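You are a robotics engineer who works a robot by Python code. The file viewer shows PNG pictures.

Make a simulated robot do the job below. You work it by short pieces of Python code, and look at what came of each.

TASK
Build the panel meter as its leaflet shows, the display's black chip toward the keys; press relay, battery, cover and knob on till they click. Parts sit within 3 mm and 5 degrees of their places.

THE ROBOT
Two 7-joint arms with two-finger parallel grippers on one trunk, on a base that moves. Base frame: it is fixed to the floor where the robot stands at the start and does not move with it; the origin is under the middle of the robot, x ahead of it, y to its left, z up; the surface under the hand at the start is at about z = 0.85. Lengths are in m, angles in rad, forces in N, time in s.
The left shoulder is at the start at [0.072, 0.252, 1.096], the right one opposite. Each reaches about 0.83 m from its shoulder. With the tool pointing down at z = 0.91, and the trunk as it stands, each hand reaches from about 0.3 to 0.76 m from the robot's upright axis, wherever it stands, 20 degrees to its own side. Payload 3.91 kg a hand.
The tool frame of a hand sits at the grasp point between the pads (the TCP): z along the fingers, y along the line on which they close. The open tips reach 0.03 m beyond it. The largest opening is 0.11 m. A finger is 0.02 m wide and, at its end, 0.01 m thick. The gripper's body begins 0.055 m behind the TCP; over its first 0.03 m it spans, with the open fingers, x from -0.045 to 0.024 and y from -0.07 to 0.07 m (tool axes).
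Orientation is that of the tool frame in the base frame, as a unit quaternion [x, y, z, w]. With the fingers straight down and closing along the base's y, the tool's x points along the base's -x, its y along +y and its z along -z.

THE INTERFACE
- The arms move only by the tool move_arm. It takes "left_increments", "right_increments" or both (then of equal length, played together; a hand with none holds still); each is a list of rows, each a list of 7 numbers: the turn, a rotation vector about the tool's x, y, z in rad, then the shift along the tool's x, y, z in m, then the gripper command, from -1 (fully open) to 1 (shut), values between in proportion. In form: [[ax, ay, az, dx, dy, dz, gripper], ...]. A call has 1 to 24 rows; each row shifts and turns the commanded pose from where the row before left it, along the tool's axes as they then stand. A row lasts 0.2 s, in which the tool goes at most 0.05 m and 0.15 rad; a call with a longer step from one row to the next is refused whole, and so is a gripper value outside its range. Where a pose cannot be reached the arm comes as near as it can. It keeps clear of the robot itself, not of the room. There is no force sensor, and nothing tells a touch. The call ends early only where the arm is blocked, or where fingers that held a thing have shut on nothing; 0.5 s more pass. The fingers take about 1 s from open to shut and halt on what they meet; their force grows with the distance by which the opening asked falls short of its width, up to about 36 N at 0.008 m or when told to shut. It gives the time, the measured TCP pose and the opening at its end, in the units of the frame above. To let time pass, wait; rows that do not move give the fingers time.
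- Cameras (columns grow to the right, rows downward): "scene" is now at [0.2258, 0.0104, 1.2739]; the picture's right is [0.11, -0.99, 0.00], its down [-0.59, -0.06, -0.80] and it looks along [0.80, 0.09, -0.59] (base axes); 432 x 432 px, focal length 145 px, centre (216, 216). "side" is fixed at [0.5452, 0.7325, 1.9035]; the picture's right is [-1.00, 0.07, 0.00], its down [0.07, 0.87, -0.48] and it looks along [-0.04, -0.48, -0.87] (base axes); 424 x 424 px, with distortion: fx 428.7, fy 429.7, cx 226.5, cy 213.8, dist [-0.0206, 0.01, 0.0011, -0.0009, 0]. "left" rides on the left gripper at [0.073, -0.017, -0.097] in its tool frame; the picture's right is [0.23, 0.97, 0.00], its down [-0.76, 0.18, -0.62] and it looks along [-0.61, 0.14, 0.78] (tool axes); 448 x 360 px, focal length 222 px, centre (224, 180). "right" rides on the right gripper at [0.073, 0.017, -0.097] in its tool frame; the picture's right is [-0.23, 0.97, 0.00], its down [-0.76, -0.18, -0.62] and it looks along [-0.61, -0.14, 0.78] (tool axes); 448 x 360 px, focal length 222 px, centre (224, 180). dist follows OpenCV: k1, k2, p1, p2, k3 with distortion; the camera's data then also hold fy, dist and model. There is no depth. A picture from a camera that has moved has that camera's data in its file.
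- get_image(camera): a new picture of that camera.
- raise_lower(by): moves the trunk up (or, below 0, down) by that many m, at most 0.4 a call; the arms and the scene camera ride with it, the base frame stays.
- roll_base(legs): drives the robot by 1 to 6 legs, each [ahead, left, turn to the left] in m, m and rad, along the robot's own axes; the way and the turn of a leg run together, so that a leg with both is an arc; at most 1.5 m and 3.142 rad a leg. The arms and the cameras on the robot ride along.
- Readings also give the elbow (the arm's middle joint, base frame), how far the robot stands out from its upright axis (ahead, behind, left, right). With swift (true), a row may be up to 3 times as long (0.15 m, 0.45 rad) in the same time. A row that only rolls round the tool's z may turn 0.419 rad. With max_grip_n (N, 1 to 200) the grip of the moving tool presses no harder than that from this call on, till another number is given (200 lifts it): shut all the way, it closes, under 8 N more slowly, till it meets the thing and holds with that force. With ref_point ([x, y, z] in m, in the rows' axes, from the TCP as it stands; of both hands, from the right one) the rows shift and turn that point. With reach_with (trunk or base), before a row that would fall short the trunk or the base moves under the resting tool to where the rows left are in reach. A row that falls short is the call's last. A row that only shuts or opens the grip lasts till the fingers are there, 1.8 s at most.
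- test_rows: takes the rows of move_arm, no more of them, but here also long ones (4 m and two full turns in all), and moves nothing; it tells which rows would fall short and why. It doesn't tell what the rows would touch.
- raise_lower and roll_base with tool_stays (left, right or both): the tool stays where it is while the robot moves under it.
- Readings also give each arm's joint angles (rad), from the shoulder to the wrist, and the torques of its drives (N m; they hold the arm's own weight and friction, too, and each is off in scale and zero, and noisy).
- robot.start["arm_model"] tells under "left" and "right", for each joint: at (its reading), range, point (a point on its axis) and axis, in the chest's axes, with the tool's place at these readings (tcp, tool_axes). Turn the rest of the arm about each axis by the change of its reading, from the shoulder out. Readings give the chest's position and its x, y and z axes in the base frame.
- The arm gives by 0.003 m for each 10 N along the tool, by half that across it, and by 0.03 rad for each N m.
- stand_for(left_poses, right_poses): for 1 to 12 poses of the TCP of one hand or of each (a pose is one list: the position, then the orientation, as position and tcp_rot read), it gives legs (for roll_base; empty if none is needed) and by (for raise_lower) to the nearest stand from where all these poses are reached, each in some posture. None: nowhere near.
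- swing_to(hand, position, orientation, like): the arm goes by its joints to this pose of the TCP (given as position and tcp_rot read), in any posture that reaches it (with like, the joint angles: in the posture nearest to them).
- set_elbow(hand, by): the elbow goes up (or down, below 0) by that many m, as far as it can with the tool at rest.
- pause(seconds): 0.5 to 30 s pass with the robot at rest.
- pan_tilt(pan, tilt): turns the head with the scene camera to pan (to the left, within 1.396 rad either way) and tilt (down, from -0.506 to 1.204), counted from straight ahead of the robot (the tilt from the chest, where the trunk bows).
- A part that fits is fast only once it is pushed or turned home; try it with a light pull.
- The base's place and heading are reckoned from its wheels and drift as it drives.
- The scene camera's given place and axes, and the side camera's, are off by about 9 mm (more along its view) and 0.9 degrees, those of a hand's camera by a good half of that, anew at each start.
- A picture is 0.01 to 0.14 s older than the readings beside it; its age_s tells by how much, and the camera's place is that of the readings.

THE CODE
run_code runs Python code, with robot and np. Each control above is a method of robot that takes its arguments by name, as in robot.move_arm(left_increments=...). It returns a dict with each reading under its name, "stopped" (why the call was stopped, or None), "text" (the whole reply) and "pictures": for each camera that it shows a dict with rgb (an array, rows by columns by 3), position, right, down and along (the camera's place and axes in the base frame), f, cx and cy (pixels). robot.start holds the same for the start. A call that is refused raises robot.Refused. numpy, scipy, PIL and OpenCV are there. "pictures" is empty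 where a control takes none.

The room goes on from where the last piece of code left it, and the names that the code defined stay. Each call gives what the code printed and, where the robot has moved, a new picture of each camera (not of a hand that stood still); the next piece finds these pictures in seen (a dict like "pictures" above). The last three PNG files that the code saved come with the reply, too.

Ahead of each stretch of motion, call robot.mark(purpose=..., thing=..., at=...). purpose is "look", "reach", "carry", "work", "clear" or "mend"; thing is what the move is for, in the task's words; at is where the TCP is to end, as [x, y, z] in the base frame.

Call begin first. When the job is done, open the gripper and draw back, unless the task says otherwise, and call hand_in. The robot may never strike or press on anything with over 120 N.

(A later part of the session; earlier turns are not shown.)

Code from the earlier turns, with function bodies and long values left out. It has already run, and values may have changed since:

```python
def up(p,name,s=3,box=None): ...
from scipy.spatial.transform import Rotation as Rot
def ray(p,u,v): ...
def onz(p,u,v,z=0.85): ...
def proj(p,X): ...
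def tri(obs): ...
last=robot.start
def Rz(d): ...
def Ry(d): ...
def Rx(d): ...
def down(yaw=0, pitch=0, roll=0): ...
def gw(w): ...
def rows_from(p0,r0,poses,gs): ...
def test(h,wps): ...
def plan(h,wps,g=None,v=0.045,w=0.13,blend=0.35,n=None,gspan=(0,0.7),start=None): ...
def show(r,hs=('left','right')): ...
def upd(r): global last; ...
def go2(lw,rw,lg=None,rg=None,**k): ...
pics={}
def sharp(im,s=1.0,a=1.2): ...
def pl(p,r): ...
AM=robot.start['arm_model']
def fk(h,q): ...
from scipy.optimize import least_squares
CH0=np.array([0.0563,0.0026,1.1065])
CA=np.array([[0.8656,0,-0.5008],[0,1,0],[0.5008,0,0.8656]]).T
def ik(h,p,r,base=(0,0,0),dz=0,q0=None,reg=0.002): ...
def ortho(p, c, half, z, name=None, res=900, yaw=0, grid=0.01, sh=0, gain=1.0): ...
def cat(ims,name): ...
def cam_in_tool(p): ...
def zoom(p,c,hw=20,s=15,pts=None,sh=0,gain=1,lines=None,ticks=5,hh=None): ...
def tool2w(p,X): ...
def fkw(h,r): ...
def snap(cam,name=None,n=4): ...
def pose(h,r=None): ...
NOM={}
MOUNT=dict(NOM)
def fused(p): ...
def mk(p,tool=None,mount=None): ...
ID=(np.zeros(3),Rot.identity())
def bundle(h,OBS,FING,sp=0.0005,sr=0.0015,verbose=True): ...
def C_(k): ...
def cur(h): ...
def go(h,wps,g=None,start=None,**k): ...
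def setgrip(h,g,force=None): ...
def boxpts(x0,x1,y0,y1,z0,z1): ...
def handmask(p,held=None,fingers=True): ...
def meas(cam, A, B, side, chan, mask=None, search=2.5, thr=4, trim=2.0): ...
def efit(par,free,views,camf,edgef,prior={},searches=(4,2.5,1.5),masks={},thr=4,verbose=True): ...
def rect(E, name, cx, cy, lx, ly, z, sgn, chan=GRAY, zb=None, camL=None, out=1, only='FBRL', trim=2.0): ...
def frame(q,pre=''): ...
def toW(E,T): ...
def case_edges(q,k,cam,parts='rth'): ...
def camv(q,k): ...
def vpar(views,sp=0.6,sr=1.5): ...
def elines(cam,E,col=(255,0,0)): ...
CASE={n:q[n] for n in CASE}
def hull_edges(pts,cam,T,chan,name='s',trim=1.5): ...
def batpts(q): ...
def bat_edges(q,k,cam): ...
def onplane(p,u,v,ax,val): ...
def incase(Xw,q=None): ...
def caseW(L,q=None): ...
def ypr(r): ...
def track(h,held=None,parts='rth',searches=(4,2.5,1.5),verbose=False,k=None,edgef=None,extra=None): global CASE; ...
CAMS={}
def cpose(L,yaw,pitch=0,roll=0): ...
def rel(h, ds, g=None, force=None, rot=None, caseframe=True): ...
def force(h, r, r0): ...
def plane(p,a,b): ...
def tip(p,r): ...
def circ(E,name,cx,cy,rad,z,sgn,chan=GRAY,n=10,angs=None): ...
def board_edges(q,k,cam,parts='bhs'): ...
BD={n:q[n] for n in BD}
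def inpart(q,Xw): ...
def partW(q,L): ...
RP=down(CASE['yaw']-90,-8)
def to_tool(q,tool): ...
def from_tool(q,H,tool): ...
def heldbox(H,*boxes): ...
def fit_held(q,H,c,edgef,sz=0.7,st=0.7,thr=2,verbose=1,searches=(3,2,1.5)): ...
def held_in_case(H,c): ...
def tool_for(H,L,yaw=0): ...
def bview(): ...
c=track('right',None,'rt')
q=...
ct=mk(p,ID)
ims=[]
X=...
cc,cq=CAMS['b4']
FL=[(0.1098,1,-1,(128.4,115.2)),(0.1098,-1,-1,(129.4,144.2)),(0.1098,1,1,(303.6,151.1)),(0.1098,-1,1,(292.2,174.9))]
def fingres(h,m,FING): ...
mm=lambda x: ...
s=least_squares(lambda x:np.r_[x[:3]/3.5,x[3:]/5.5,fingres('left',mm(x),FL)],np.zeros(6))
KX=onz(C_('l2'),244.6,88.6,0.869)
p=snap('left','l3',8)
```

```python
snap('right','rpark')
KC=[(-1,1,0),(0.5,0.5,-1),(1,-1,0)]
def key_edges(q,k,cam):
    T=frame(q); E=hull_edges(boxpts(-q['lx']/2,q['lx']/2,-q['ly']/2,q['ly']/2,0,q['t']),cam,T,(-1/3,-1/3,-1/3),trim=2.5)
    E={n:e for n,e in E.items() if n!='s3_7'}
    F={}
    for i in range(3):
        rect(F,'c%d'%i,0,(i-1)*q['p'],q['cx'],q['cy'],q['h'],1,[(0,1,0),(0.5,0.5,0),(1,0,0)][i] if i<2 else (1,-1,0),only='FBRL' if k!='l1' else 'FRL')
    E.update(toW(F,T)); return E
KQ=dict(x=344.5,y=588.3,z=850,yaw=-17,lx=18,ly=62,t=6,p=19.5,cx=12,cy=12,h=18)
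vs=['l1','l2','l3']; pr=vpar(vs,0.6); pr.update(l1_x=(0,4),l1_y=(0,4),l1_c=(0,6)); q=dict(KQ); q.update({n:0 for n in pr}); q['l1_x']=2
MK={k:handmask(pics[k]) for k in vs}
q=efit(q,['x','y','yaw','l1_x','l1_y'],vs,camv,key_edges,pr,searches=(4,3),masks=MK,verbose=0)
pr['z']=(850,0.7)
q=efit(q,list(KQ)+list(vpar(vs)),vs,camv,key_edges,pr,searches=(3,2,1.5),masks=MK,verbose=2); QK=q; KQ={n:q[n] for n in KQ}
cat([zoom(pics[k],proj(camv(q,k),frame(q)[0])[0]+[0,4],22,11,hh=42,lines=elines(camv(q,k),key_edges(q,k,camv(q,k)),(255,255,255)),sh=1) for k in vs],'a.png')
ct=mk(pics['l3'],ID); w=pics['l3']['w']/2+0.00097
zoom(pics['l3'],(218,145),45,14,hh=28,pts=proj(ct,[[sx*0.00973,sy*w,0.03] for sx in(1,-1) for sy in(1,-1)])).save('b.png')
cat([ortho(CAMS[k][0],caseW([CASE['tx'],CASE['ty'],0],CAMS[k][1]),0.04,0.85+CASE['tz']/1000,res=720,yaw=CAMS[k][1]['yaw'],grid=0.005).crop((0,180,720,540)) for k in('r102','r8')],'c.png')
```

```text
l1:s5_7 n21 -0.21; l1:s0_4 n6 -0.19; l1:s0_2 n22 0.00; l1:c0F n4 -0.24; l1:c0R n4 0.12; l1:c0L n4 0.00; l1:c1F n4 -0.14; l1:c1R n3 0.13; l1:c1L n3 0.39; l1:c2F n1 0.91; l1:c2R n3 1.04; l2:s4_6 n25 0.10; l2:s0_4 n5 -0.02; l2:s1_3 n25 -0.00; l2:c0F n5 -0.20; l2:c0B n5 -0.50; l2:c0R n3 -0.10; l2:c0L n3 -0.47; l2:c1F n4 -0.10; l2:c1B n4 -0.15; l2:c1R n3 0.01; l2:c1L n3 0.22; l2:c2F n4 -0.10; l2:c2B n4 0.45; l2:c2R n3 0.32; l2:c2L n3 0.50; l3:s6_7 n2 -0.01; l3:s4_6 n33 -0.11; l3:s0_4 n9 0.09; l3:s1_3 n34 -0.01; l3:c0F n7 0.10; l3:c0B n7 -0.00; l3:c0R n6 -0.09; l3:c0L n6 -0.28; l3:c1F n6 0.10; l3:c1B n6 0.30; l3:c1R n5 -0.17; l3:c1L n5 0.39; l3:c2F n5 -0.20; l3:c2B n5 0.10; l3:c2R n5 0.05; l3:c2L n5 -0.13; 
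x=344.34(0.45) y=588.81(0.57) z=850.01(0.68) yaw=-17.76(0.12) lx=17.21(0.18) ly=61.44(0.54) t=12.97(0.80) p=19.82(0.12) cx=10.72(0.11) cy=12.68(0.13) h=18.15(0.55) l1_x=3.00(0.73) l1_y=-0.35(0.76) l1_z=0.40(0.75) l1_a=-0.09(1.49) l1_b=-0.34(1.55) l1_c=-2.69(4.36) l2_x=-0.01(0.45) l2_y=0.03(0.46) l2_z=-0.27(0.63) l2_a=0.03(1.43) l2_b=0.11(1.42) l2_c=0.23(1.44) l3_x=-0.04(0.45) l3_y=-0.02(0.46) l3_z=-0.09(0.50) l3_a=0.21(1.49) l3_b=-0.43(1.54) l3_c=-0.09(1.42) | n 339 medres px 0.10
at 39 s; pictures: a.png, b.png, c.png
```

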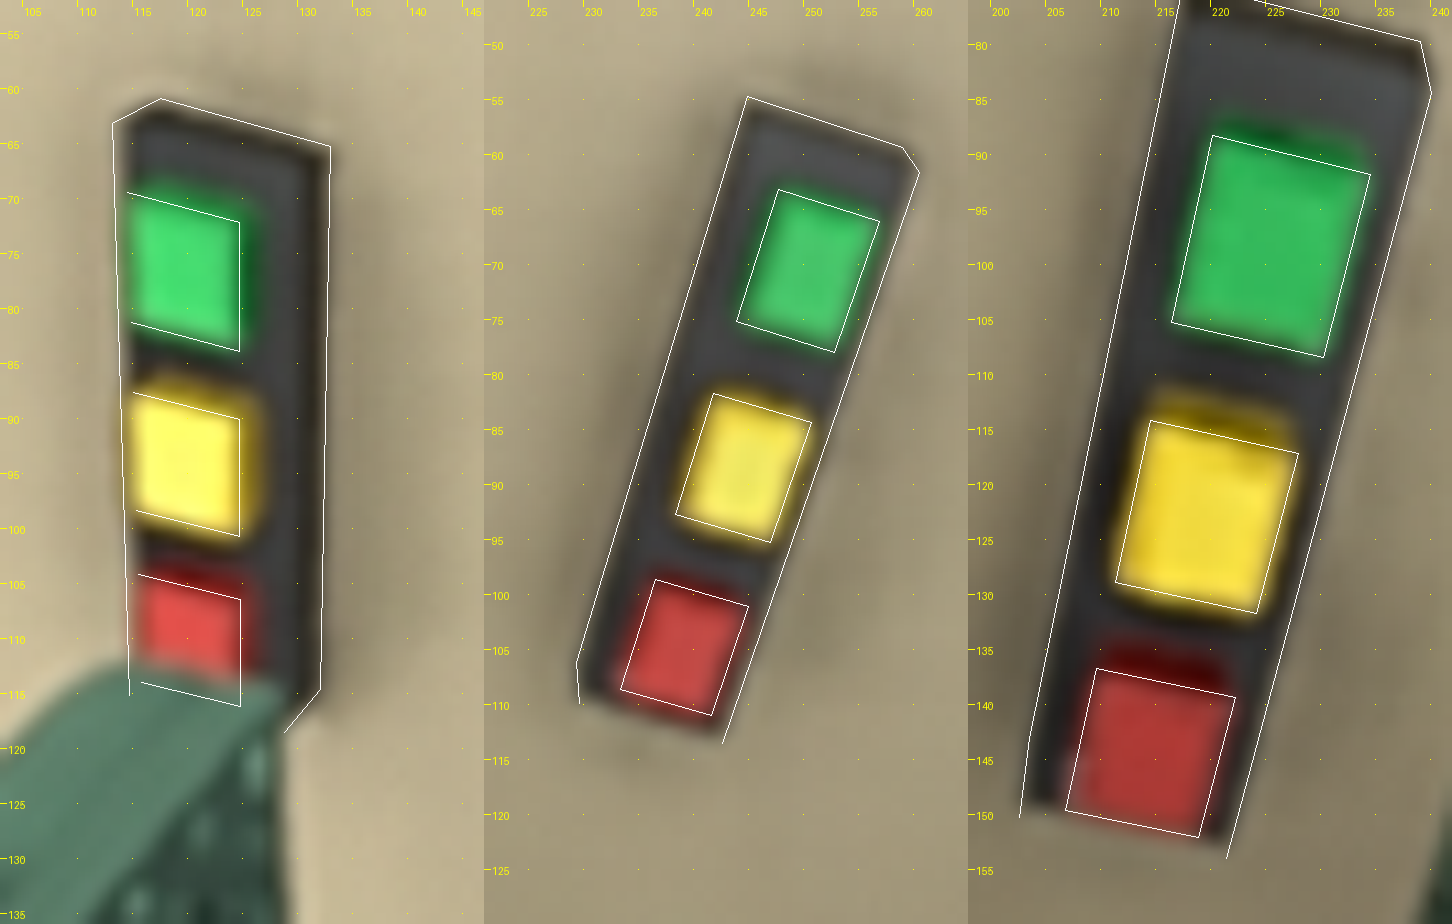

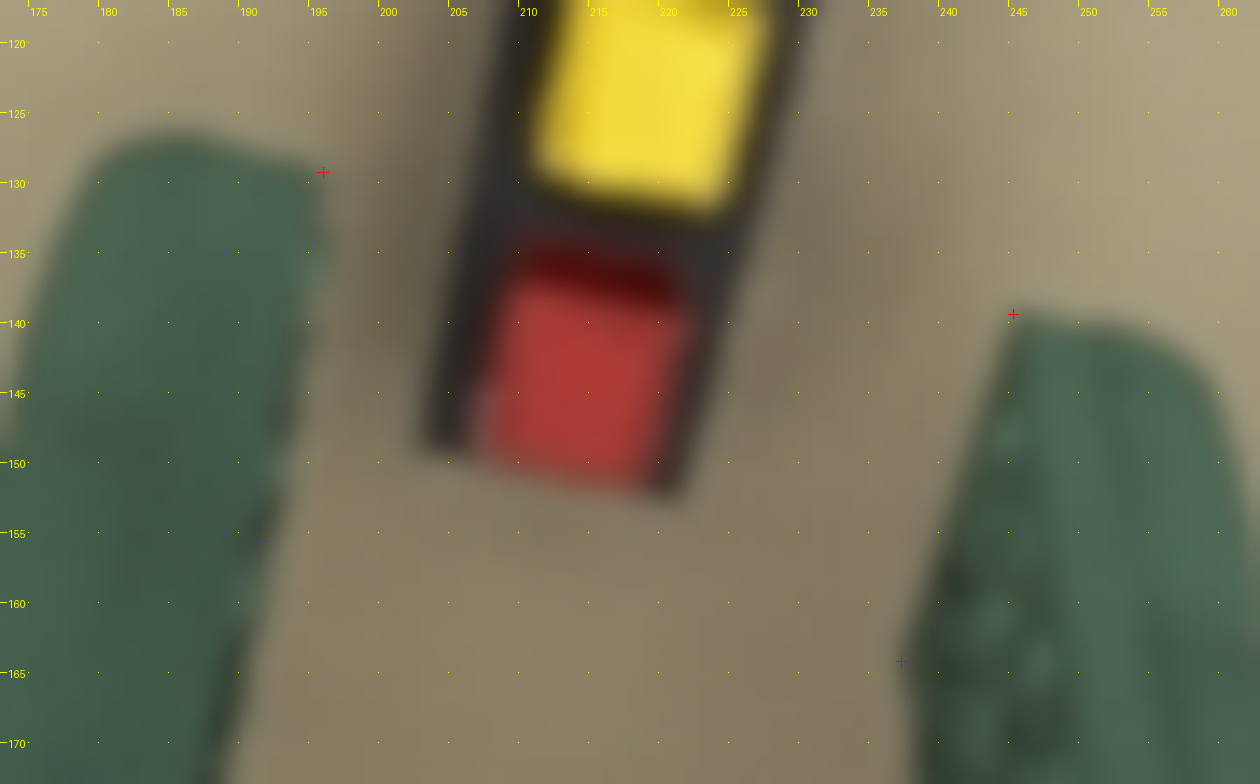

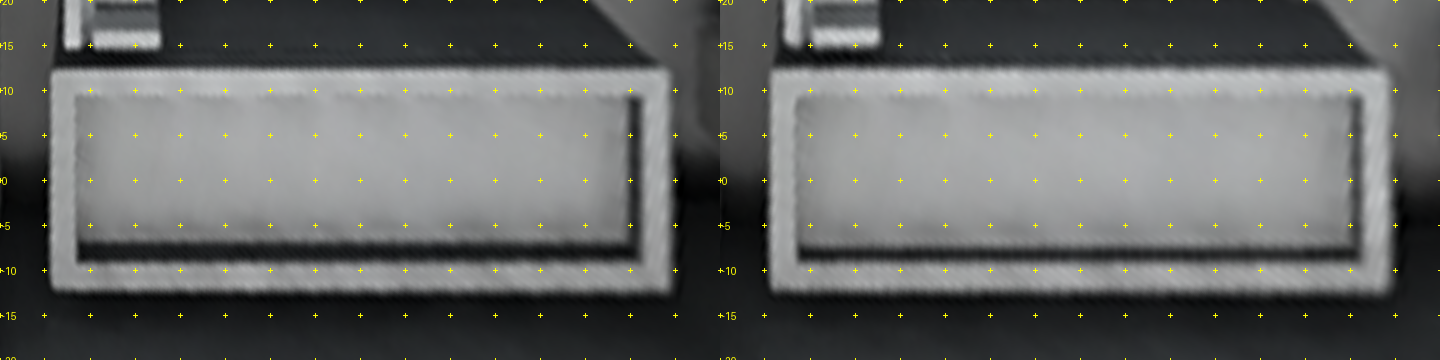

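```python
RK=down(KQ['yaw']+90)
r=go('left',[tip(partW(KQ,[0,0,26]),RK),tip(partW(KQ,[0,0,13.3]),RK)],start=camv(QK,'l3')['tcp'],v=0.018,g=gw(0.024))
p=snap('left','l4',8); k='l4'; vs=['l1','l2','l3','l4']; MK[k]=handmask(p)
pr=vpar(vs,0.6); pr.update(l1_x=(0,4),l1_y=(0,4),l1_c=(0,6),z=(850,0.7),lx=(17.8,0.1),t=(10,1)); q=dict(QK); q.update({n:0 for n in vpar([k])})
q=efit(q,list(KQ)+list(vpar(vs)),vs,camv,key_edges,pr,searches=(3,2,1.5),masks=MK,verbose=1); QK=q; KQ={n:q[n] for n in KQ}
t,rr=camv(q,k)['tcp']; print(inpart(q,t+rr.apply([0,0,0.03])),ypr(rr)-[q['yaw'],0,0])
cc=camv(q,k)
pts=proj(cc,partW(q,[[0,-26.3,z] for z in (6,9,12,15,18)]+[[0,-31,z] for z in (0,6,9,12)]))
zoom(p,(222,135),40,10,hh=58,gain=1.2,pts=pts,sh=1).save('a.png')
```

```text
t 40.3 stopped None base [0.1499, 0.0014, -0.002] chest [0.2037, 0.0001, 1.1045]
left [0.3441 0.5882 0.8946] ypr [72.73  0.03  0.09] w 0.0238 elbow [0.0579, 0.5269, 1.1834] 
   q [1.625, 2.248, -1.415, 2.149, 1.7, -1.232, 1.171] tq [-1.87, 9.37, 7.96, -1.3, -0.21, 0.0, -0.11]
x=344.57(0.43) y=589.28(0.52) z=849.89(0.68) yaw=-17.79(0.09) lx=17.42(0.14) ly=62.04(0.51) t=11.97(0.64) p=20.00(0.11) cx=10.71(0.08) cy=12.53(0.10) h=18.04(0.45) l1_x=3.08(0.69) l1_y=0.04(0.73) l1_z=0.23(0.64) l1_a=-0.14(1.50) l1_b=-0.22(1.51) l1_c=-3.31(4.28) l2_x=0.24(0.45) l2_y=0.25(0.44) l2_z=-0.03(0.56) l2_a=0.06(1.42) l2_b=-0.14(1.43) l2_c=0.04(1.41) l3_x=0.13(0.43) l3_y=0.05(0.41) l3_z=0.50(0.60) l3_a=0.04(1.46) l3_b=-0.86(1.75) l3_c=-0.41(1.39) l4_x=-0.54(0.43) l4_y=-0.32(0.41) l4_z=-0.91(0.56) l4_a=0.22(1.48) l4_b=-0.52(1.57) l4_c=0.51(1.40) | n 506 medres px 0.10
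[-0.5273 -1.6635 14.1591] [90.5536 -0.0218  0.0407]
at 40 s; pictures: scene, left, side, a.png
```

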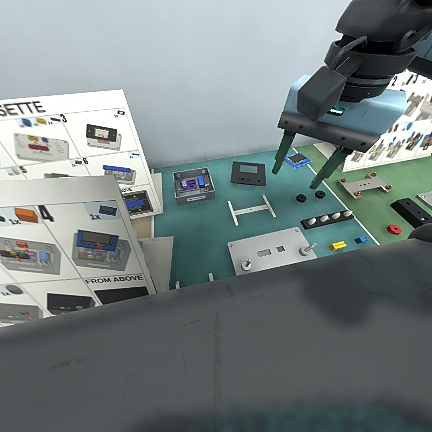

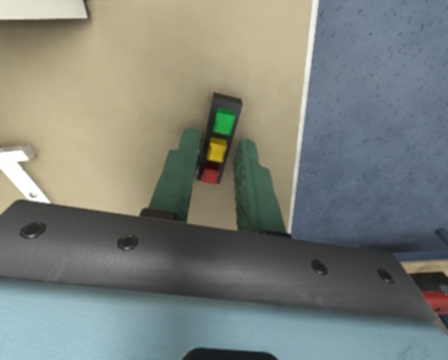

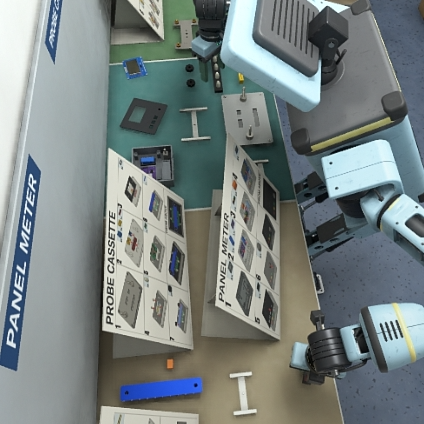

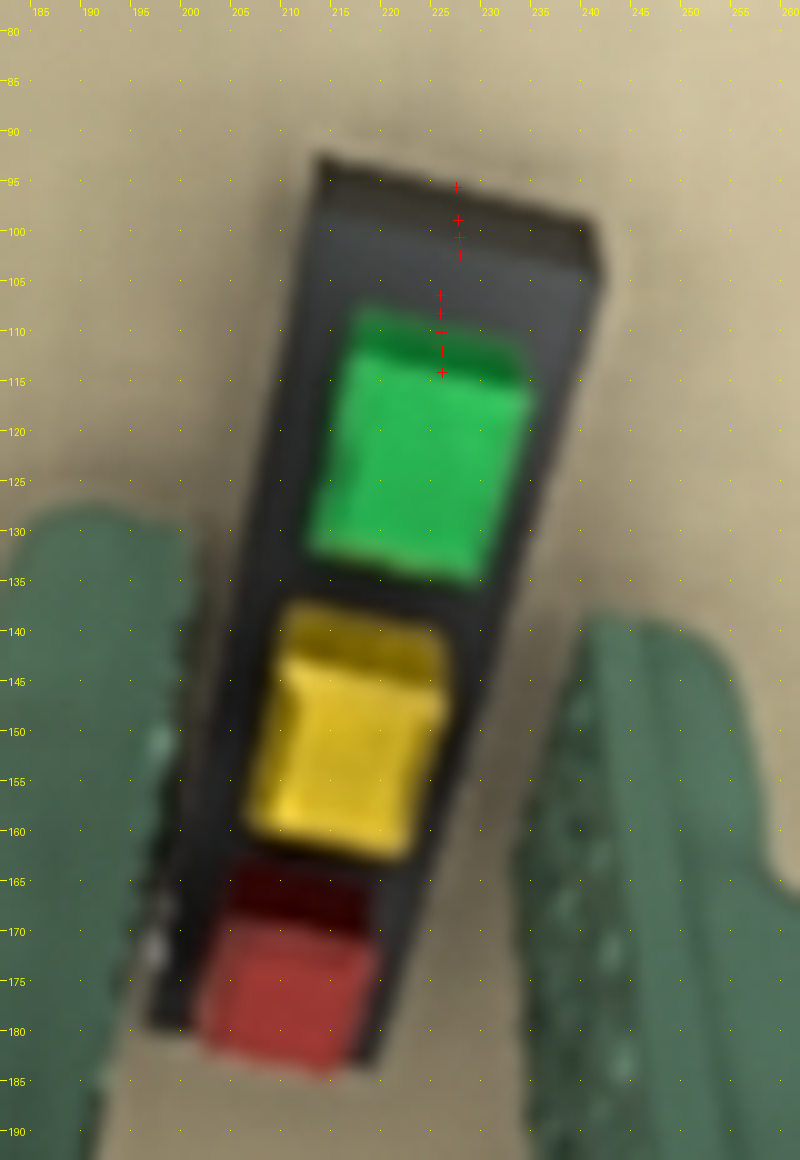

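```python
rel('left',[Rz(KQ['yaw']).apply([0.4,1.2,-1.8])],caseframe=False)
setgrip('left',1,force=20)
p=snap('left','l5',8); k='l5'; pr=vpar([k]); q=dict(KQ); q.update({n:0 for n in pr})
q=efit(q,['x','y','yaw',k+'_z'],[k],camv,key_edges,pr,searches=(3,2,1.5),masks={k:handmask(p)})
HK=to_tool(q,camv(q,k)['tcp']); print(HK[0])
robot.mark(purpose='carry',thing='keys',at=list(map(float,caseW([-39.4,18.1,65]))))
if 0.007<last['left_gripper_width']<0.014:
    t0,r0=fused(p)
    r=go('left',[(t0+[0,0,0.04],r0),([0.27,0.52,1.0],down(88))])
p=snap('left','l6',8); cat([zoom(pics[k],(222,135),40,8,hh=58,gain=1.2,sh=1) for k in('l5','l6')],'a.png')
```

```text
t 40.8 stopped None base [0.1498, 0.0014, -0.002] chest [0.2038, 0.0002, 1.1045]
left [0.3457 0.5887 0.8934] ypr [72.71  0.03  0.02] w 0.0238 elbow [0.0585, 0.5282, 1.1799] 
   q [1.625, 2.243, -1.415, 2.145, 1.7, -1.23, 1.171] tq [-2.05, 8.72, 7.83, -1.59, -0.23, -0.04, -0.05]
t 42.0 stopped None base [0.1499, 0.0014, -0.002] chest [0.2037, 0.0001, 1.1045]
left [0.3451 0.5889 0.8919] ypr [72.42  0.04  0.18] w 0.0092 elbow [0.0597, 0.5284, 1.1832] 
   q [1.623, 2.243, -1.419, 2.145, 1.698, -1.229, 1.166] tq [-1.71, 8.88, 7.44, -1.79, -0.18, -0.02, -0.13]
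x=345.19(0.13) y=589.33(0.15) yaw=-18.04(0.35) l5_z=-0.19(0.36) | n 76 medres px 0.12
[-0.0006 -0.0001  0.0422]
t 43.5 stopped None base [0.1499, 0.0014, -0.002] chest [0.2039, 0.0003, 1.1045]
left [0.2688 0.5214 1.0019] ypr [88.05 -0.16 -0.24] w 0.0092 elbow [-0.0351, 0.4541, 1.1639] 
   q [1.874, 2.562, -1.155, 2.398, 1.908, -1.621, 1.421] tq [-5.68, 4.29, 6.59, -3.31, -0.23, -0.01, -0.15]
at 43 s; pictures: scene, left, side, a.png
```

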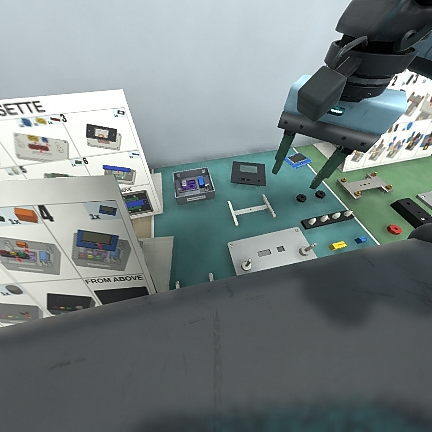

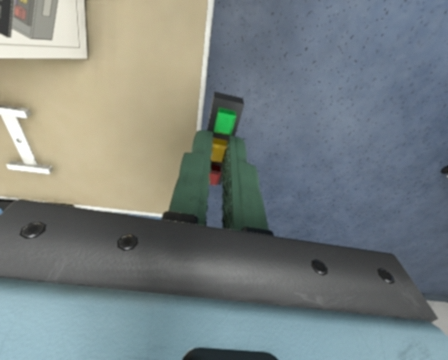

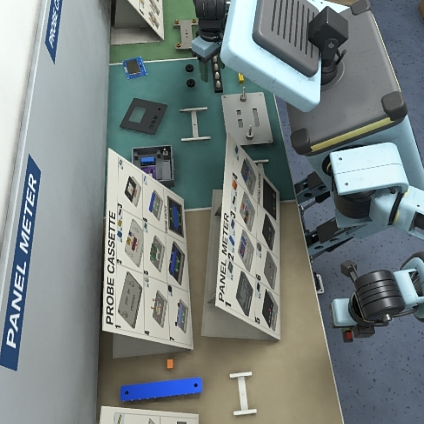

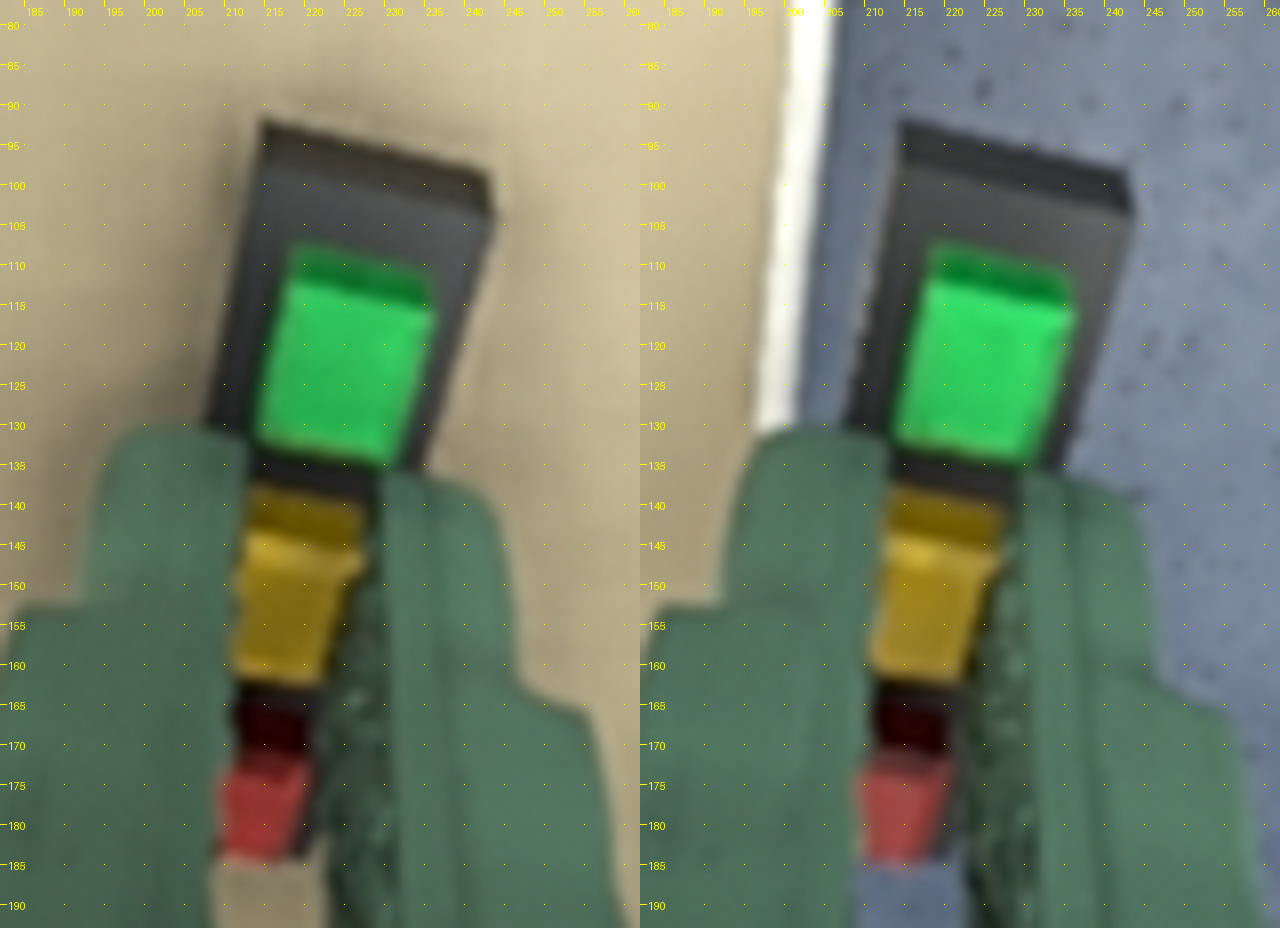

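```python
cp=C_('rpark'); print(onz(cp,0,190,0),onz(cp,35,200,0))
robot.mark(purpose='look',thing='way to the right of the base',at=list(map(float,pose('left')[0])))
r=upd(robot.pan_tilt(pan=-0.9,tilt=0.55))
S=snap('scene','s3'); up(S,'a.png',3)
```

```text
[-0.3011 -1.8387  0.    ] [-0.0847 -1.8158  0.    ]
at 45 s; pictures: scene, side, a.png
```

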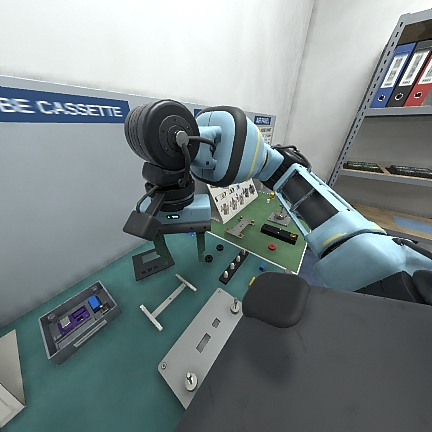

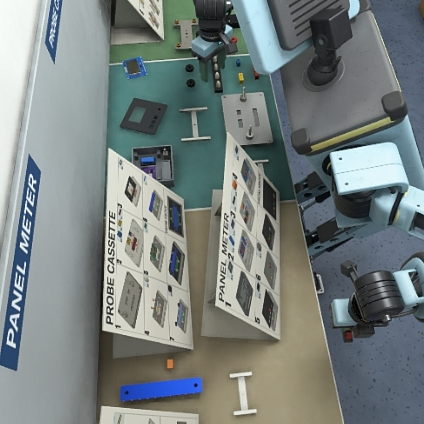

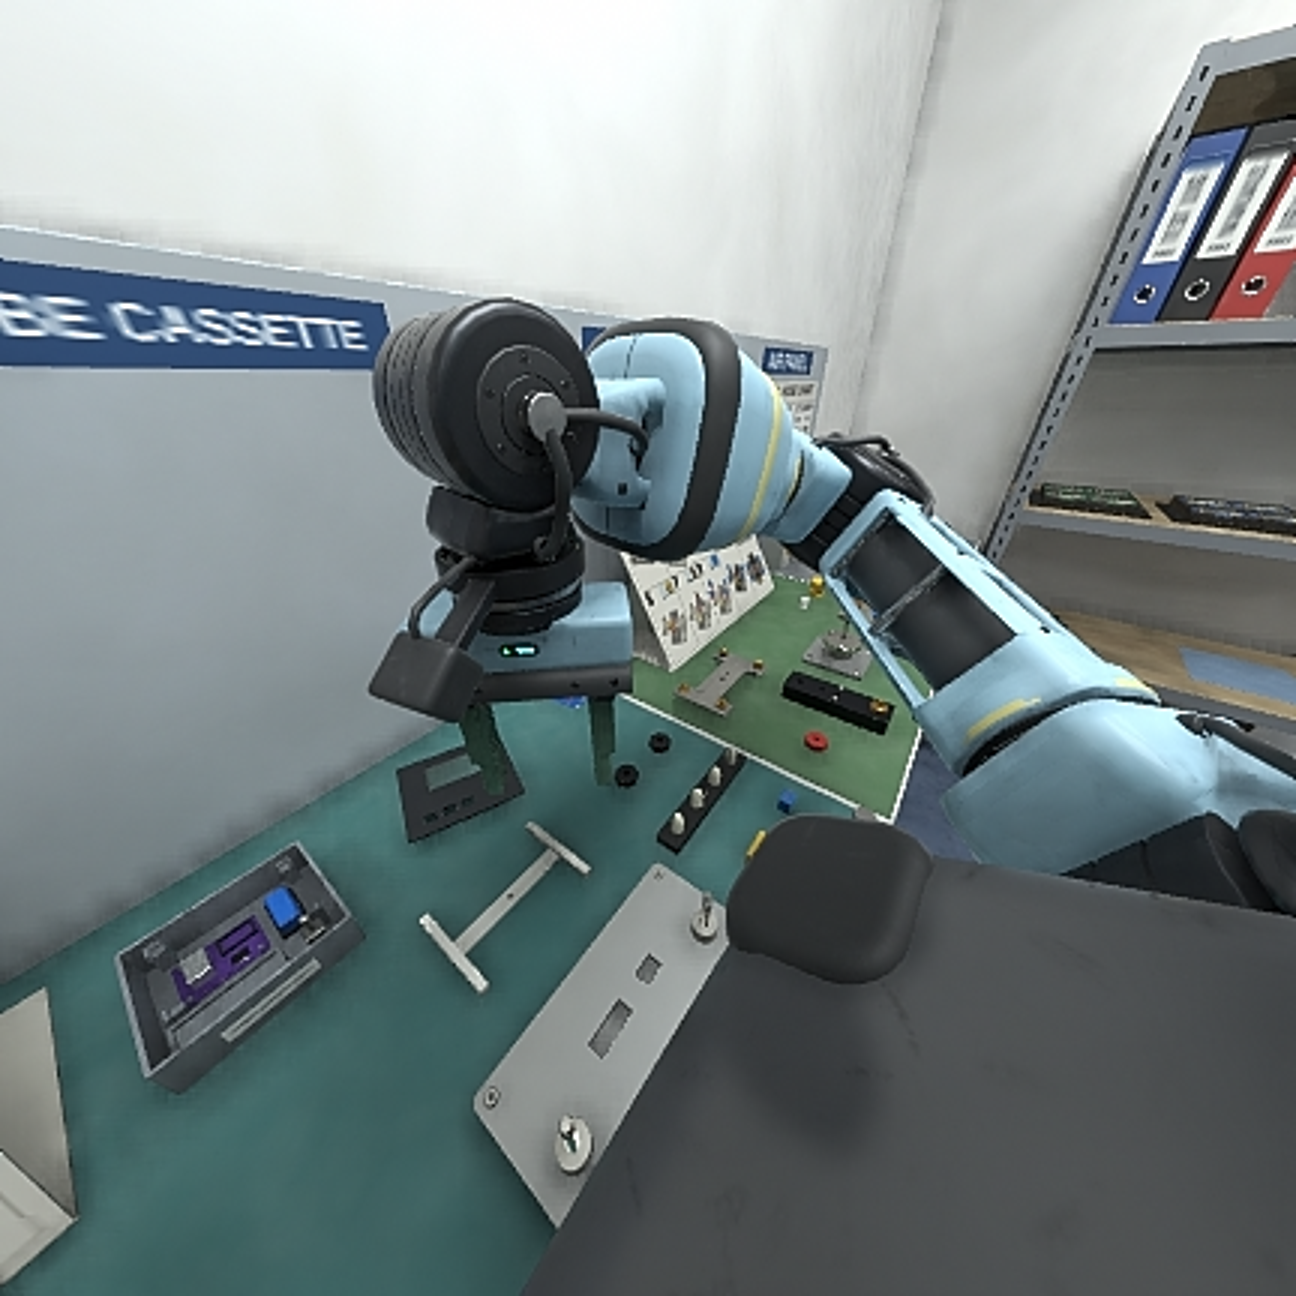

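```python
LF=[np.array([[0.345,0.095,0.85],[0.40,0.508,0.85],[0.499,0.076,1.11]]),np.array([[0.625,0.103,0.85],[0.611,0.52,0.85],[0.776,0.107,1.11]])]
def dleaf(X):
    X=np.atleast_2d(X); out=[]
    for a,b,c_ in LF:
        u=b-a;v=c_-a; s=np.clip((X-a)@u/(u@u),0,1); t=np.clip((X-a)@v/(v@v),0,1)
        out.append(np.linalg.norm(X-a-np.outer(s,u)-np.outer(t,v),axis=1))
    return np.min(out,0)
def grid(x0,x1,y0,y1,z0,z1): return np.array([[x,y,z] for x in np.linspace(x0,x1,5) for y in np.linspace(y0,y1,13) for z in np.linspace(z0,z1,6)])
def clear(h,p,r,pts):
    p=np.array(p); sh,el,wr=pts[1],pts[3],pts[5]; s=np.linspace(0,1,20)[:,None]; d={}
    d['upper']=dleaf(sh+s*(el-sh)).min()-0.07
    u=(pts[4]-wr); u/=np.linalg.norm(u)
    d['fore']=min(dleaf(wr+u*(0.09+0.08*s)).min()-0.078,dleaf(pts[4]+s*(el-pts[4])).min()-0.065)
    d['wrist']=dleaf(wr).min()-0.06
    d['neck']=dleaf(p+r.apply(s*[0,0,-0.05]+[0,0,-0.11])).min()-0.04
    d['body']=dleaf(p+r.apply(np.r_[grid(-.024,.024,-.07,.07,-.105,-.05),grid(-.046,-.02,-.02,.02,-.105,-.055)])).min()
    d['cam']=dleaf(p+r.apply(NOM[h][0]+[0.007,0,-0.01])).min()-0.025
    return {k:int(v*1000) for k,v in d.items()}
def sim(h,wps,base,start=None,q0=None,every=3,**k):
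    rows,poses,_=plan(h,wps,start=start,**k); q=np.array(q0 if q0 is not None else last[h+'_joint angles']); mn={}
    for i,(p,r) in enumerate(poses):
        q,e,pts=ik(h,p,r,base,q0=q); d=clear(h,p,r,pts)
        for a in d: mn[a]=min(mn.get(a,999),d[a])
        if i%every==0 or i==len(poses)-1 or e>0.002: print(i,p.round(3),round(e,3),q.round(2),'el',pts[3].round(2),d)
    print('min',mn); return q
for by in(-0.6,-0.66):
    t0,r0=pose('left'); print(by)
    sim('left',[([0.45,-0.1,0.995],down(92)),([0.62,-0.04,0.975],down(92)),cpose([-39.4,18.1,105],90),cpose([-39.4,18.1,65],90)],(0.15,by,0),start=(t0+[0,by,0],r0))
```

```text
-0.6
0 [ 0.29  -0.081  1.001] 0.0 [ 1.85  2.5  -1.14  2.4   1.91 -1.6   1.5 ] el [-0.02 -0.12  1.17] {'upper': 403, 'fore': 262, 'wrist': 212, 'neck': 203, 'body': 167, 'cam': 269}
3 [ 0.421 -0.096  0.996] 0.0 [ 1.67  2.02 -0.97  2.25  1.85 -1.62  1.89] el [ 0.12 -0.03  1.16] {'upper': 302, 'fore': 152, 'wrist': 144, 'neck': 146, 'body': 132, 'cam': 232}
6 [ 0.546 -0.066  0.984] 0.0 [ 1.63  1.58 -0.88  1.85  1.64 -1.79  1.89] el [ 0.25 -0.01  1.1 ] {'upper': 162, 'fore': 53, 'wrist': 102, 'neck': 109, 'body': 102, 'cam': 206}
9 [ 0.655 -0.005  0.961] 0.0 [ 1.77  1.22 -0.92  1.26  1.35 -1.86  1.58] el [ 0.36 -0.04  1.07] {'upper': 88, 'fore': 6, 'wrist': 107, 'neck': 99, 'body': 76, 'cam': 176}
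11 [0.673 0.013 0.915] 0.0 [ 1.73  1.16 -0.95  1.12  1.32 -1.75  1.49] el [ 0.37 -0.05  1.06] {'upper': 84, 'fore': 8, 'wrist': 67, 'neck': 63, 'body': 45, 'cam': 148}
min {'upper': 84, 'fore': 6, 'wrist': 67, 'neck': 63, 'body': 45, 'cam': 148}
-0.66
0 [ 0.29  -0.134  1.001] 0.0 [ 1.85  2.49 -1.15  2.38  1.9  -1.61  1.48] el [-0.01 -0.18  1.17] {'upper': 447, 'fore': 291, 'wrist': 246, 'neck': 241, 'body': 214, 'cam': 314}
3 [ 0.42  -0.106  0.996] 0.0 [ 1.68  2.04 -1.02  2.11  1.82 -1.62  1.72] el [ 0.11 -0.1   1.16] {'upper': 333, 'fore': 172, 'wrist': 153, 'neck': 156, 'body': 142, 'cam': 242}
6 [ 0.544 -0.067  0.984] 0.0 [ 1.65  1.6  -0.91  1.68  1.61 -1.78  1.69] el [ 0.24 -0.07  1.11] {'upper': 198, 'fore': 70, 'wrist': 102, 'neck': 109, 'body': 102, 'cam': 206}
9 [ 0.655 -0.005  0.962] 0.0 [ 1.86  1.18 -0.96  1.    1.28 -1.84  1.36] el [ 0.37 -0.11  1.08] {'upper': 139, 'fore': 39, 'wrist': 108, 'neck': 100, 'body': 76, 'cam': 176}
11 [0.673 0.013 0.915] 0.0 [ 1.83  1.09 -0.99  0.79  1.24 -1.73  1.24] el [ 0.4  -0.12  1.07] {'upper': 143, 'fore': 45, 'wrist': 67, 'neck': 63, 'body': 45, 'cam': 148}
min {'upper': 139, 'fore': 39, 'wrist': 67, 'neck': 63, 'body': 45, 'cam': 148}
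at 45 s; pictures: none, as the robot has not moved
```

```python
robot.mark(purpose='carry',thing='keys',at=list(map(float,caseW([-39.4,18.1,65]))))
r=upd(robot.roll_base(legs=[[0,-0.65,0]])); show(r)
def nowclear(h='left'):
    p,rr=pose(h); pts=fk(h,last[h+'_joint angles'])[2]@np.array(last['chest axes'])+last['chest position']; print(clear(h,p,rr,pts))
p=snap('left','l7',8)
if not r['stopped']:
    r=go('left',[([0.45,-0.1,0.995],down(92)),([0.60,-0.05,0.985],down(92))]); nowclear()
    p=snap('left','l8',8); up(p,'a.png',3)
```

```text
t 53.7 stopped stopped in leg 1: the robot was blocked (the scanner: something stands in the base's way); the commanded pose is now the measured one base [0.1525, -0.498, 0.001] chest [0.2049, -0.497, 1.105]
left [0.2659 0.0246 1.0015] ypr [88.44 -0.06 -0.17] w 0.0091 elbow [-0.0346, -0.0421, 1.1653] 
   q [1.873, 2.56, -1.157, 2.396, 1.908, -1.621, 1.421] tq [-5.98, 4.81, 6.96, -2.88, -0.2, 0.03, -0.18]
right [ 0.5236 -0.6881  1.0692] ypr [-44.42  -0.17   0.09] w 0.0598 elbow [0.4578, -0.978, 1.1727] 
   q [2.4, 0.845, -1.34, 2.192, -1.133, 1.812, -0.934] tq [10.03, -0.8, 3.65, -5.1, 0.13, -0.34, -0.05]
at 54 s; pictures: scene, right, left, side
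```

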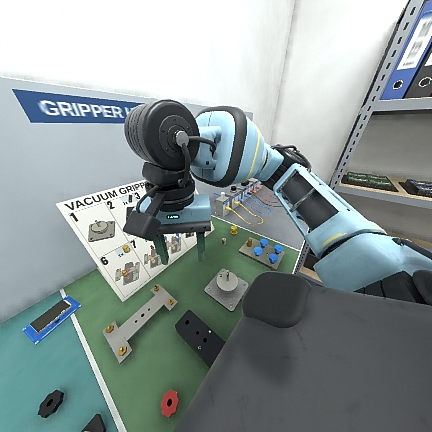

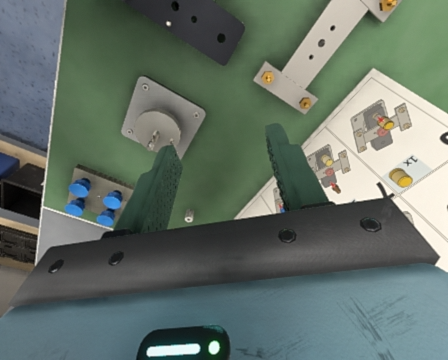

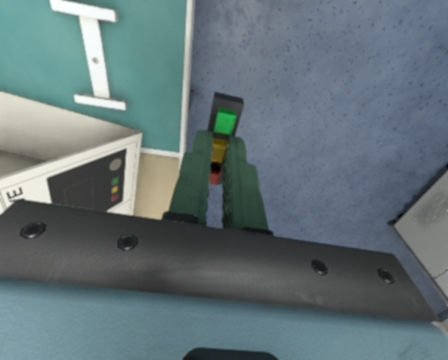

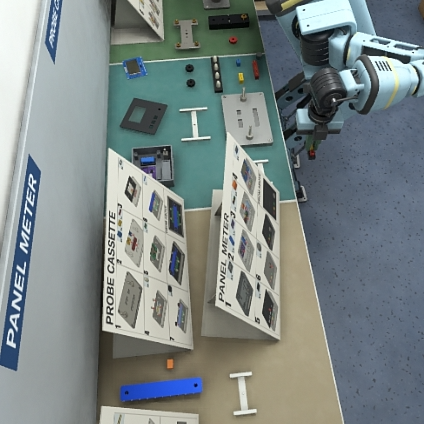

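```python
def ike(h,p,r,base,ez,dz=0,q0=None):
    B=Rz(np.degrees(base[2])).as_matrix(); C=B@CA; c=B@(CH0-[0.003,0.002,0.002])+[base[0],base[1],dz]
    pt=C.T@(np.array(p)-c); Rt=C.T@r.as_matrix()
    rg=np.array(AM[h]['range']); q0=np.clip(np.array(q0 if q0 is not None else last[h+'_joint angles']),rg[:,0]+0.02,rg[:,1]-0.02)
    def f(q):
        a,R,pts,_=fk(h,q); return np.r_[a-pt,0.2*Rot.from_matrix(Rt.T@R).as_rotvec(),0.02*((C@pts[3]+c)[2]-ez)]
    s=least_squares(f,q0,bounds=(rg[:,0]+0.01,rg[:,1]-0.01),max_nfev=200)
    pts=fk(h,s.x)[2]@C.T+c
    return s.x,np.linalg.norm(s.fun[:6]),pts
q00=[1.8,1.2,-1.3,1.4,1.5,-1.5,1.6]
for base in[(0.1525,-0.498,0),(0.10,-0.498,0)]:
  for n,(p_,r_) in {'keys':cpose([-39.4,18.1,65],90),'keys up':cpose([-39.4,18.1,110],90),'relay':tip(caseW([25,5.5,17]),down(92,12)),'relay v':tip(caseW([25,5.5,23]),down(92,0))}.items():
    for ez in(1.1,1.2,1.25,1.3):
        q,e,pts=ike('left',p_,r_,base,ez,q0=q00); print(base,n,ez,round(e,3),q.round(2),pts[3].round(2),list(clear('left',p_,r_,pts).values()))
```

```text
(0.1525, -0.498, 0) keys 1.1 0.0 [ 2.14  1.21 -1.6   1.45  1.58 -1.59  1.84] [0.37 0.06 1.1 ] [41, -52, 67, 63, 45, 148]
(0.1525, -0.498, 0) keys 1.2 0.0 [ 2.78  1.06 -2.56  1.45  1.94 -1.26  1.78] [0.38 0.04 1.19] [80, -18, 67, 63, 45, 148]
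(0.1525, -0.498, 0) keys 1.25 0.0 [ 2.78  1.06 -2.56  1.45  1.94 -1.26  1.78] [0.38 0.04 1.19] [80, -18, 67, 63, 45, 148]
(0.1525, -0.498, 0) keys 1.3 0.0 [ 2.78  1.06 -2.56  1.45  1.94 -1.26  1.78] [0.38 0.04 1.19] [80, -18, 67, 63, 45, 148]
(0.1525, -0.498, 0) keys up 1.1 0.0 [ 2.1   1.2  -1.41  1.44  1.55 -1.74  1.84] [0.37 0.05 1.1 ] [38, -48, 84, 75, 52, 154]
(0.1525, -0.498, 0) keys up 1.2 0.0 [ 2.86  1.06 -2.53  1.44  1.96 -1.37  1.77] [0.37 0.04 1.2 ] [92, 4, 84, 75, 52, 154]
(0.1525, -0.498, 0) keys up 1.25 0.0 [ 2.87  1.05 -2.56  1.44  1.97 -1.36  1.77] [0.37 0.03 1.2 ] [94, 6, 84, 75, 52, 154]
(0.1525, -0.498, 0) keys up 1.3 0.0 [ 2.87  1.05 -2.56  1.44  1.97 -1.36  1.77] [0.37 0.03 1.2 ] [94, 6, 84, 75, 52, 154]
(0.1525, -0.498, 0) relay 1.1 0.0 [ 2.14  0.97 -1.68  1.25  1.42 -1.57  1.89] [0.44 0.01 1.1 ] [12, -1, 90, 93, 79, 188]
(0.1525, -0.498, 0) relay 1.2 0.0 [ 2.6   0.79 -2.56  1.25  1.92 -1.2   1.85] [ 0.45 -0.02  1.19] [66, 48, 90, 93, 79, 188]
(0.1525, -0.498, 0) relay 1.25 0.0 [ 2.6   0.79 -2.56  1.25  1.92 -1.2   1.85] [ 0.45 -0.02  1.19] [66, 48, 90, 93, 79, 188]
(0.1525, -0.498, 0) relay 1.3 0.0 [ 2.6   0.79 -2.56  1.25  1.92 -1.2   1.85] [ 0.45 -0.02  1.19] [66, 48, 90, 93, 79, 188]
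(0.1525, -0.498, 0) relay v 1.1 0.0 [ 2.13  0.99 -1.64  1.14  1.6  -1.54  1.75] [0.43 0.02 1.1 ] [12, -16, 46, 63, 57, 160]
(0.1525, -0.498, 0) relay v 1.2 0.0 [ 2.59  0.83 -2.56  1.14  2.16 -1.21  1.64] [ 0.44 -0.01  1.19] [58, 31, 46, 63, 57, 160]
(0.1525, -0.498, 0) relay v 1.25 0.0 [ 2.59  0.83 -2.56  1.14  2.16 -1.21  1.64] [ 0.44 -0.01  1.19] [58, 31, 46, 63, 57, 160]
(0.1525, -0.498, 0) relay v 1.3 0.0 [ 2.59  0.83 -2.56  1.14  2.16 -1.21  1.64] [ 0.44 -0.01  1.19] [58, 31, 46, 63, 57, 160]
(0.1, -0.498, 0) keys 1.1 0.0 [ 2.13  1.04 -1.59  1.18  1.58 -1.59  1.75] [0.36 0.03 1.1 ] [53, -37, 67, 63, 45, 148]
(0.1, -0.498, 0) keys 1.2 0.0 [ 2.64  0.87 -2.56  1.18  2.12 -1.24  1.65] [ 0.38 -0.    1.19] [95, 0, 67, 63, 45, 148]
(0.1, -0.498, 0) keys 1.25 0.0 [ 2.64  0.87 -2.56  1.18  2.12 -1.24  1.65] [ 0.38 -0.    1.19] [95, 0, 67, 63, 45, 148]
(0.1, -0.498, 0) keys 1.3 0.0 [ 2.64  0.87 -2.56  1.18  2.12 -1.24  1.65] [ 0.38 -0.    1.19] [95, 0, 67, 63, 45, 148]
(0.1, -0.498, 0) keys up 1.1 0.0 [ 2.09  1.03 -1.38  1.17  1.5  -1.74  1.74] [0.37 0.02 1.1 ] [51, -35, 84, 75, 52, 154]
(0.1, -0.498, 0) keys up 1.2 0.0 [ 2.69  0.89 -2.47  1.17  2.07 -1.36  1.66] [0.37 0.   1.2 ] [104, 15, 84, 75, 52, 154]
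(0.1, -0.498, 0) keys up 1.25 0.0 [ 2.72  0.86 -2.56  1.17  2.13 -1.33  1.64] [ 0.37 -0.    1.21] [110, 21, 84, 75, 52, 154]
(0.1, -0.498, 0) keys up 1.3 0.0 [ 2.72  0.86 -2.56  1.17  2.13 -1.33  1.64] [ 0.37 -0.    1.21] [110, 21, 84, 75, 52, 154]
(0.1, -0.498, 0) relay 1.1 0.0 [ 2.13  0.77 -1.7   0.89  1.45 -1.54  1.74] [ 0.43 -0.04  1.1 ] [56, 34, 90, 93, 79, 188]
(0.1, -0.498, 0) relay 1.2 0.0 [ 2.45  0.61 -2.56  0.89  2.1  -1.23  1.67] [ 0.44 -0.07  1.17] [94, 70, 90, 93, 79, 188]
(0.1, -0.498, 0) relay 1.25 0.0 [ 2.45  0.61 -2.56  0.89  2.1  -1.23  1.67] [ 0.44 -0.07  1.17] [94, 70, 90, 93, 79, 188]
(0.1, -0.498, 0) relay 1.3 0.0 [ 2.45  0.61 -2.56  0.89  2.1  -1.23  1.67] [ 0.44 -0.07  1.17] [94, 70, 90, 93, 79, 188]
(0.1, -0.498, 0) relay v 1.1 0.0 [ 2.13  0.76 -1.66  0.74  1.64 -1.54  1.58] [ 0.43 -0.04  1.1 ] [56, 20, 46, 63, 57, 160]
(0.1, -0.498, 0) relay v 1.2 0.0 [ 2.41  0.63 -2.56  0.74  2.36 -1.29  1.46] [ 0.44 -0.06  1.16] [86, 49, 46, 63, 57, 160]
(0.1, -0.498, 0) relay v 1.25 0.0 [ 2.41  0.63 -2.56  0.74  2.36 -1.29  1.46] [ 0.44 -0.06  1.16] [86, 49, 46, 63, 57, 160]
(0.1, -0.498, 0) relay v 1.3 0.0 [ 2.41  0.63 -2.56  0.74  2.36 -1.29  1.46] [ 0.44 -0.06  1.16] [86, 49, 46, 63, 57, 160]
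at 54 s; pictures: none, as the robot has not moved
```

```python
r=upd(robot.raise_lower(by=0.12)); show(r); print(r['chest axes'],r['trunk travel left (down, up)'],r['stands out'])
```

```text
t 55.8 stopped None base [0.1526, -0.498, 0.001] chest [0.1632, -0.4977, 1.23]
left [0.267  0.0248 1.1195] ypr [88.47 -0.12 -0.14] w 0.0091 elbow [-0.0259, -0.04, 1.3872] 
   q [1.229, 2.546, -1.1, 2.375, 1.988, -1.279, 1.426] tq [-3.43, 9.55, 6.73, -3.99, -0.07, -0.07, -0.19]
right [ 0.5247 -0.6888  1.1874] ypr [-44.4   -0.03   0.  ] w 0.0598 elbow [0.4466, -0.9541, 1.2424] 
   q [1.84, 0.745, -1.063, 2.073, -1.309, 2.011, -0.972] tq [12.05, 0.21, 3.73, -3.45, 0.2, -0.33, -0.03]
[[0.9637, 0.0075, -0.2668], [-0.0078, 1.0, 0.0001], [0.2668, 0.002, 0.9637]] [-0.478, 0.036] [0.429, 0.28, 0.569, 0.534]
at 56 s; pictures: scene, right, left, side
```

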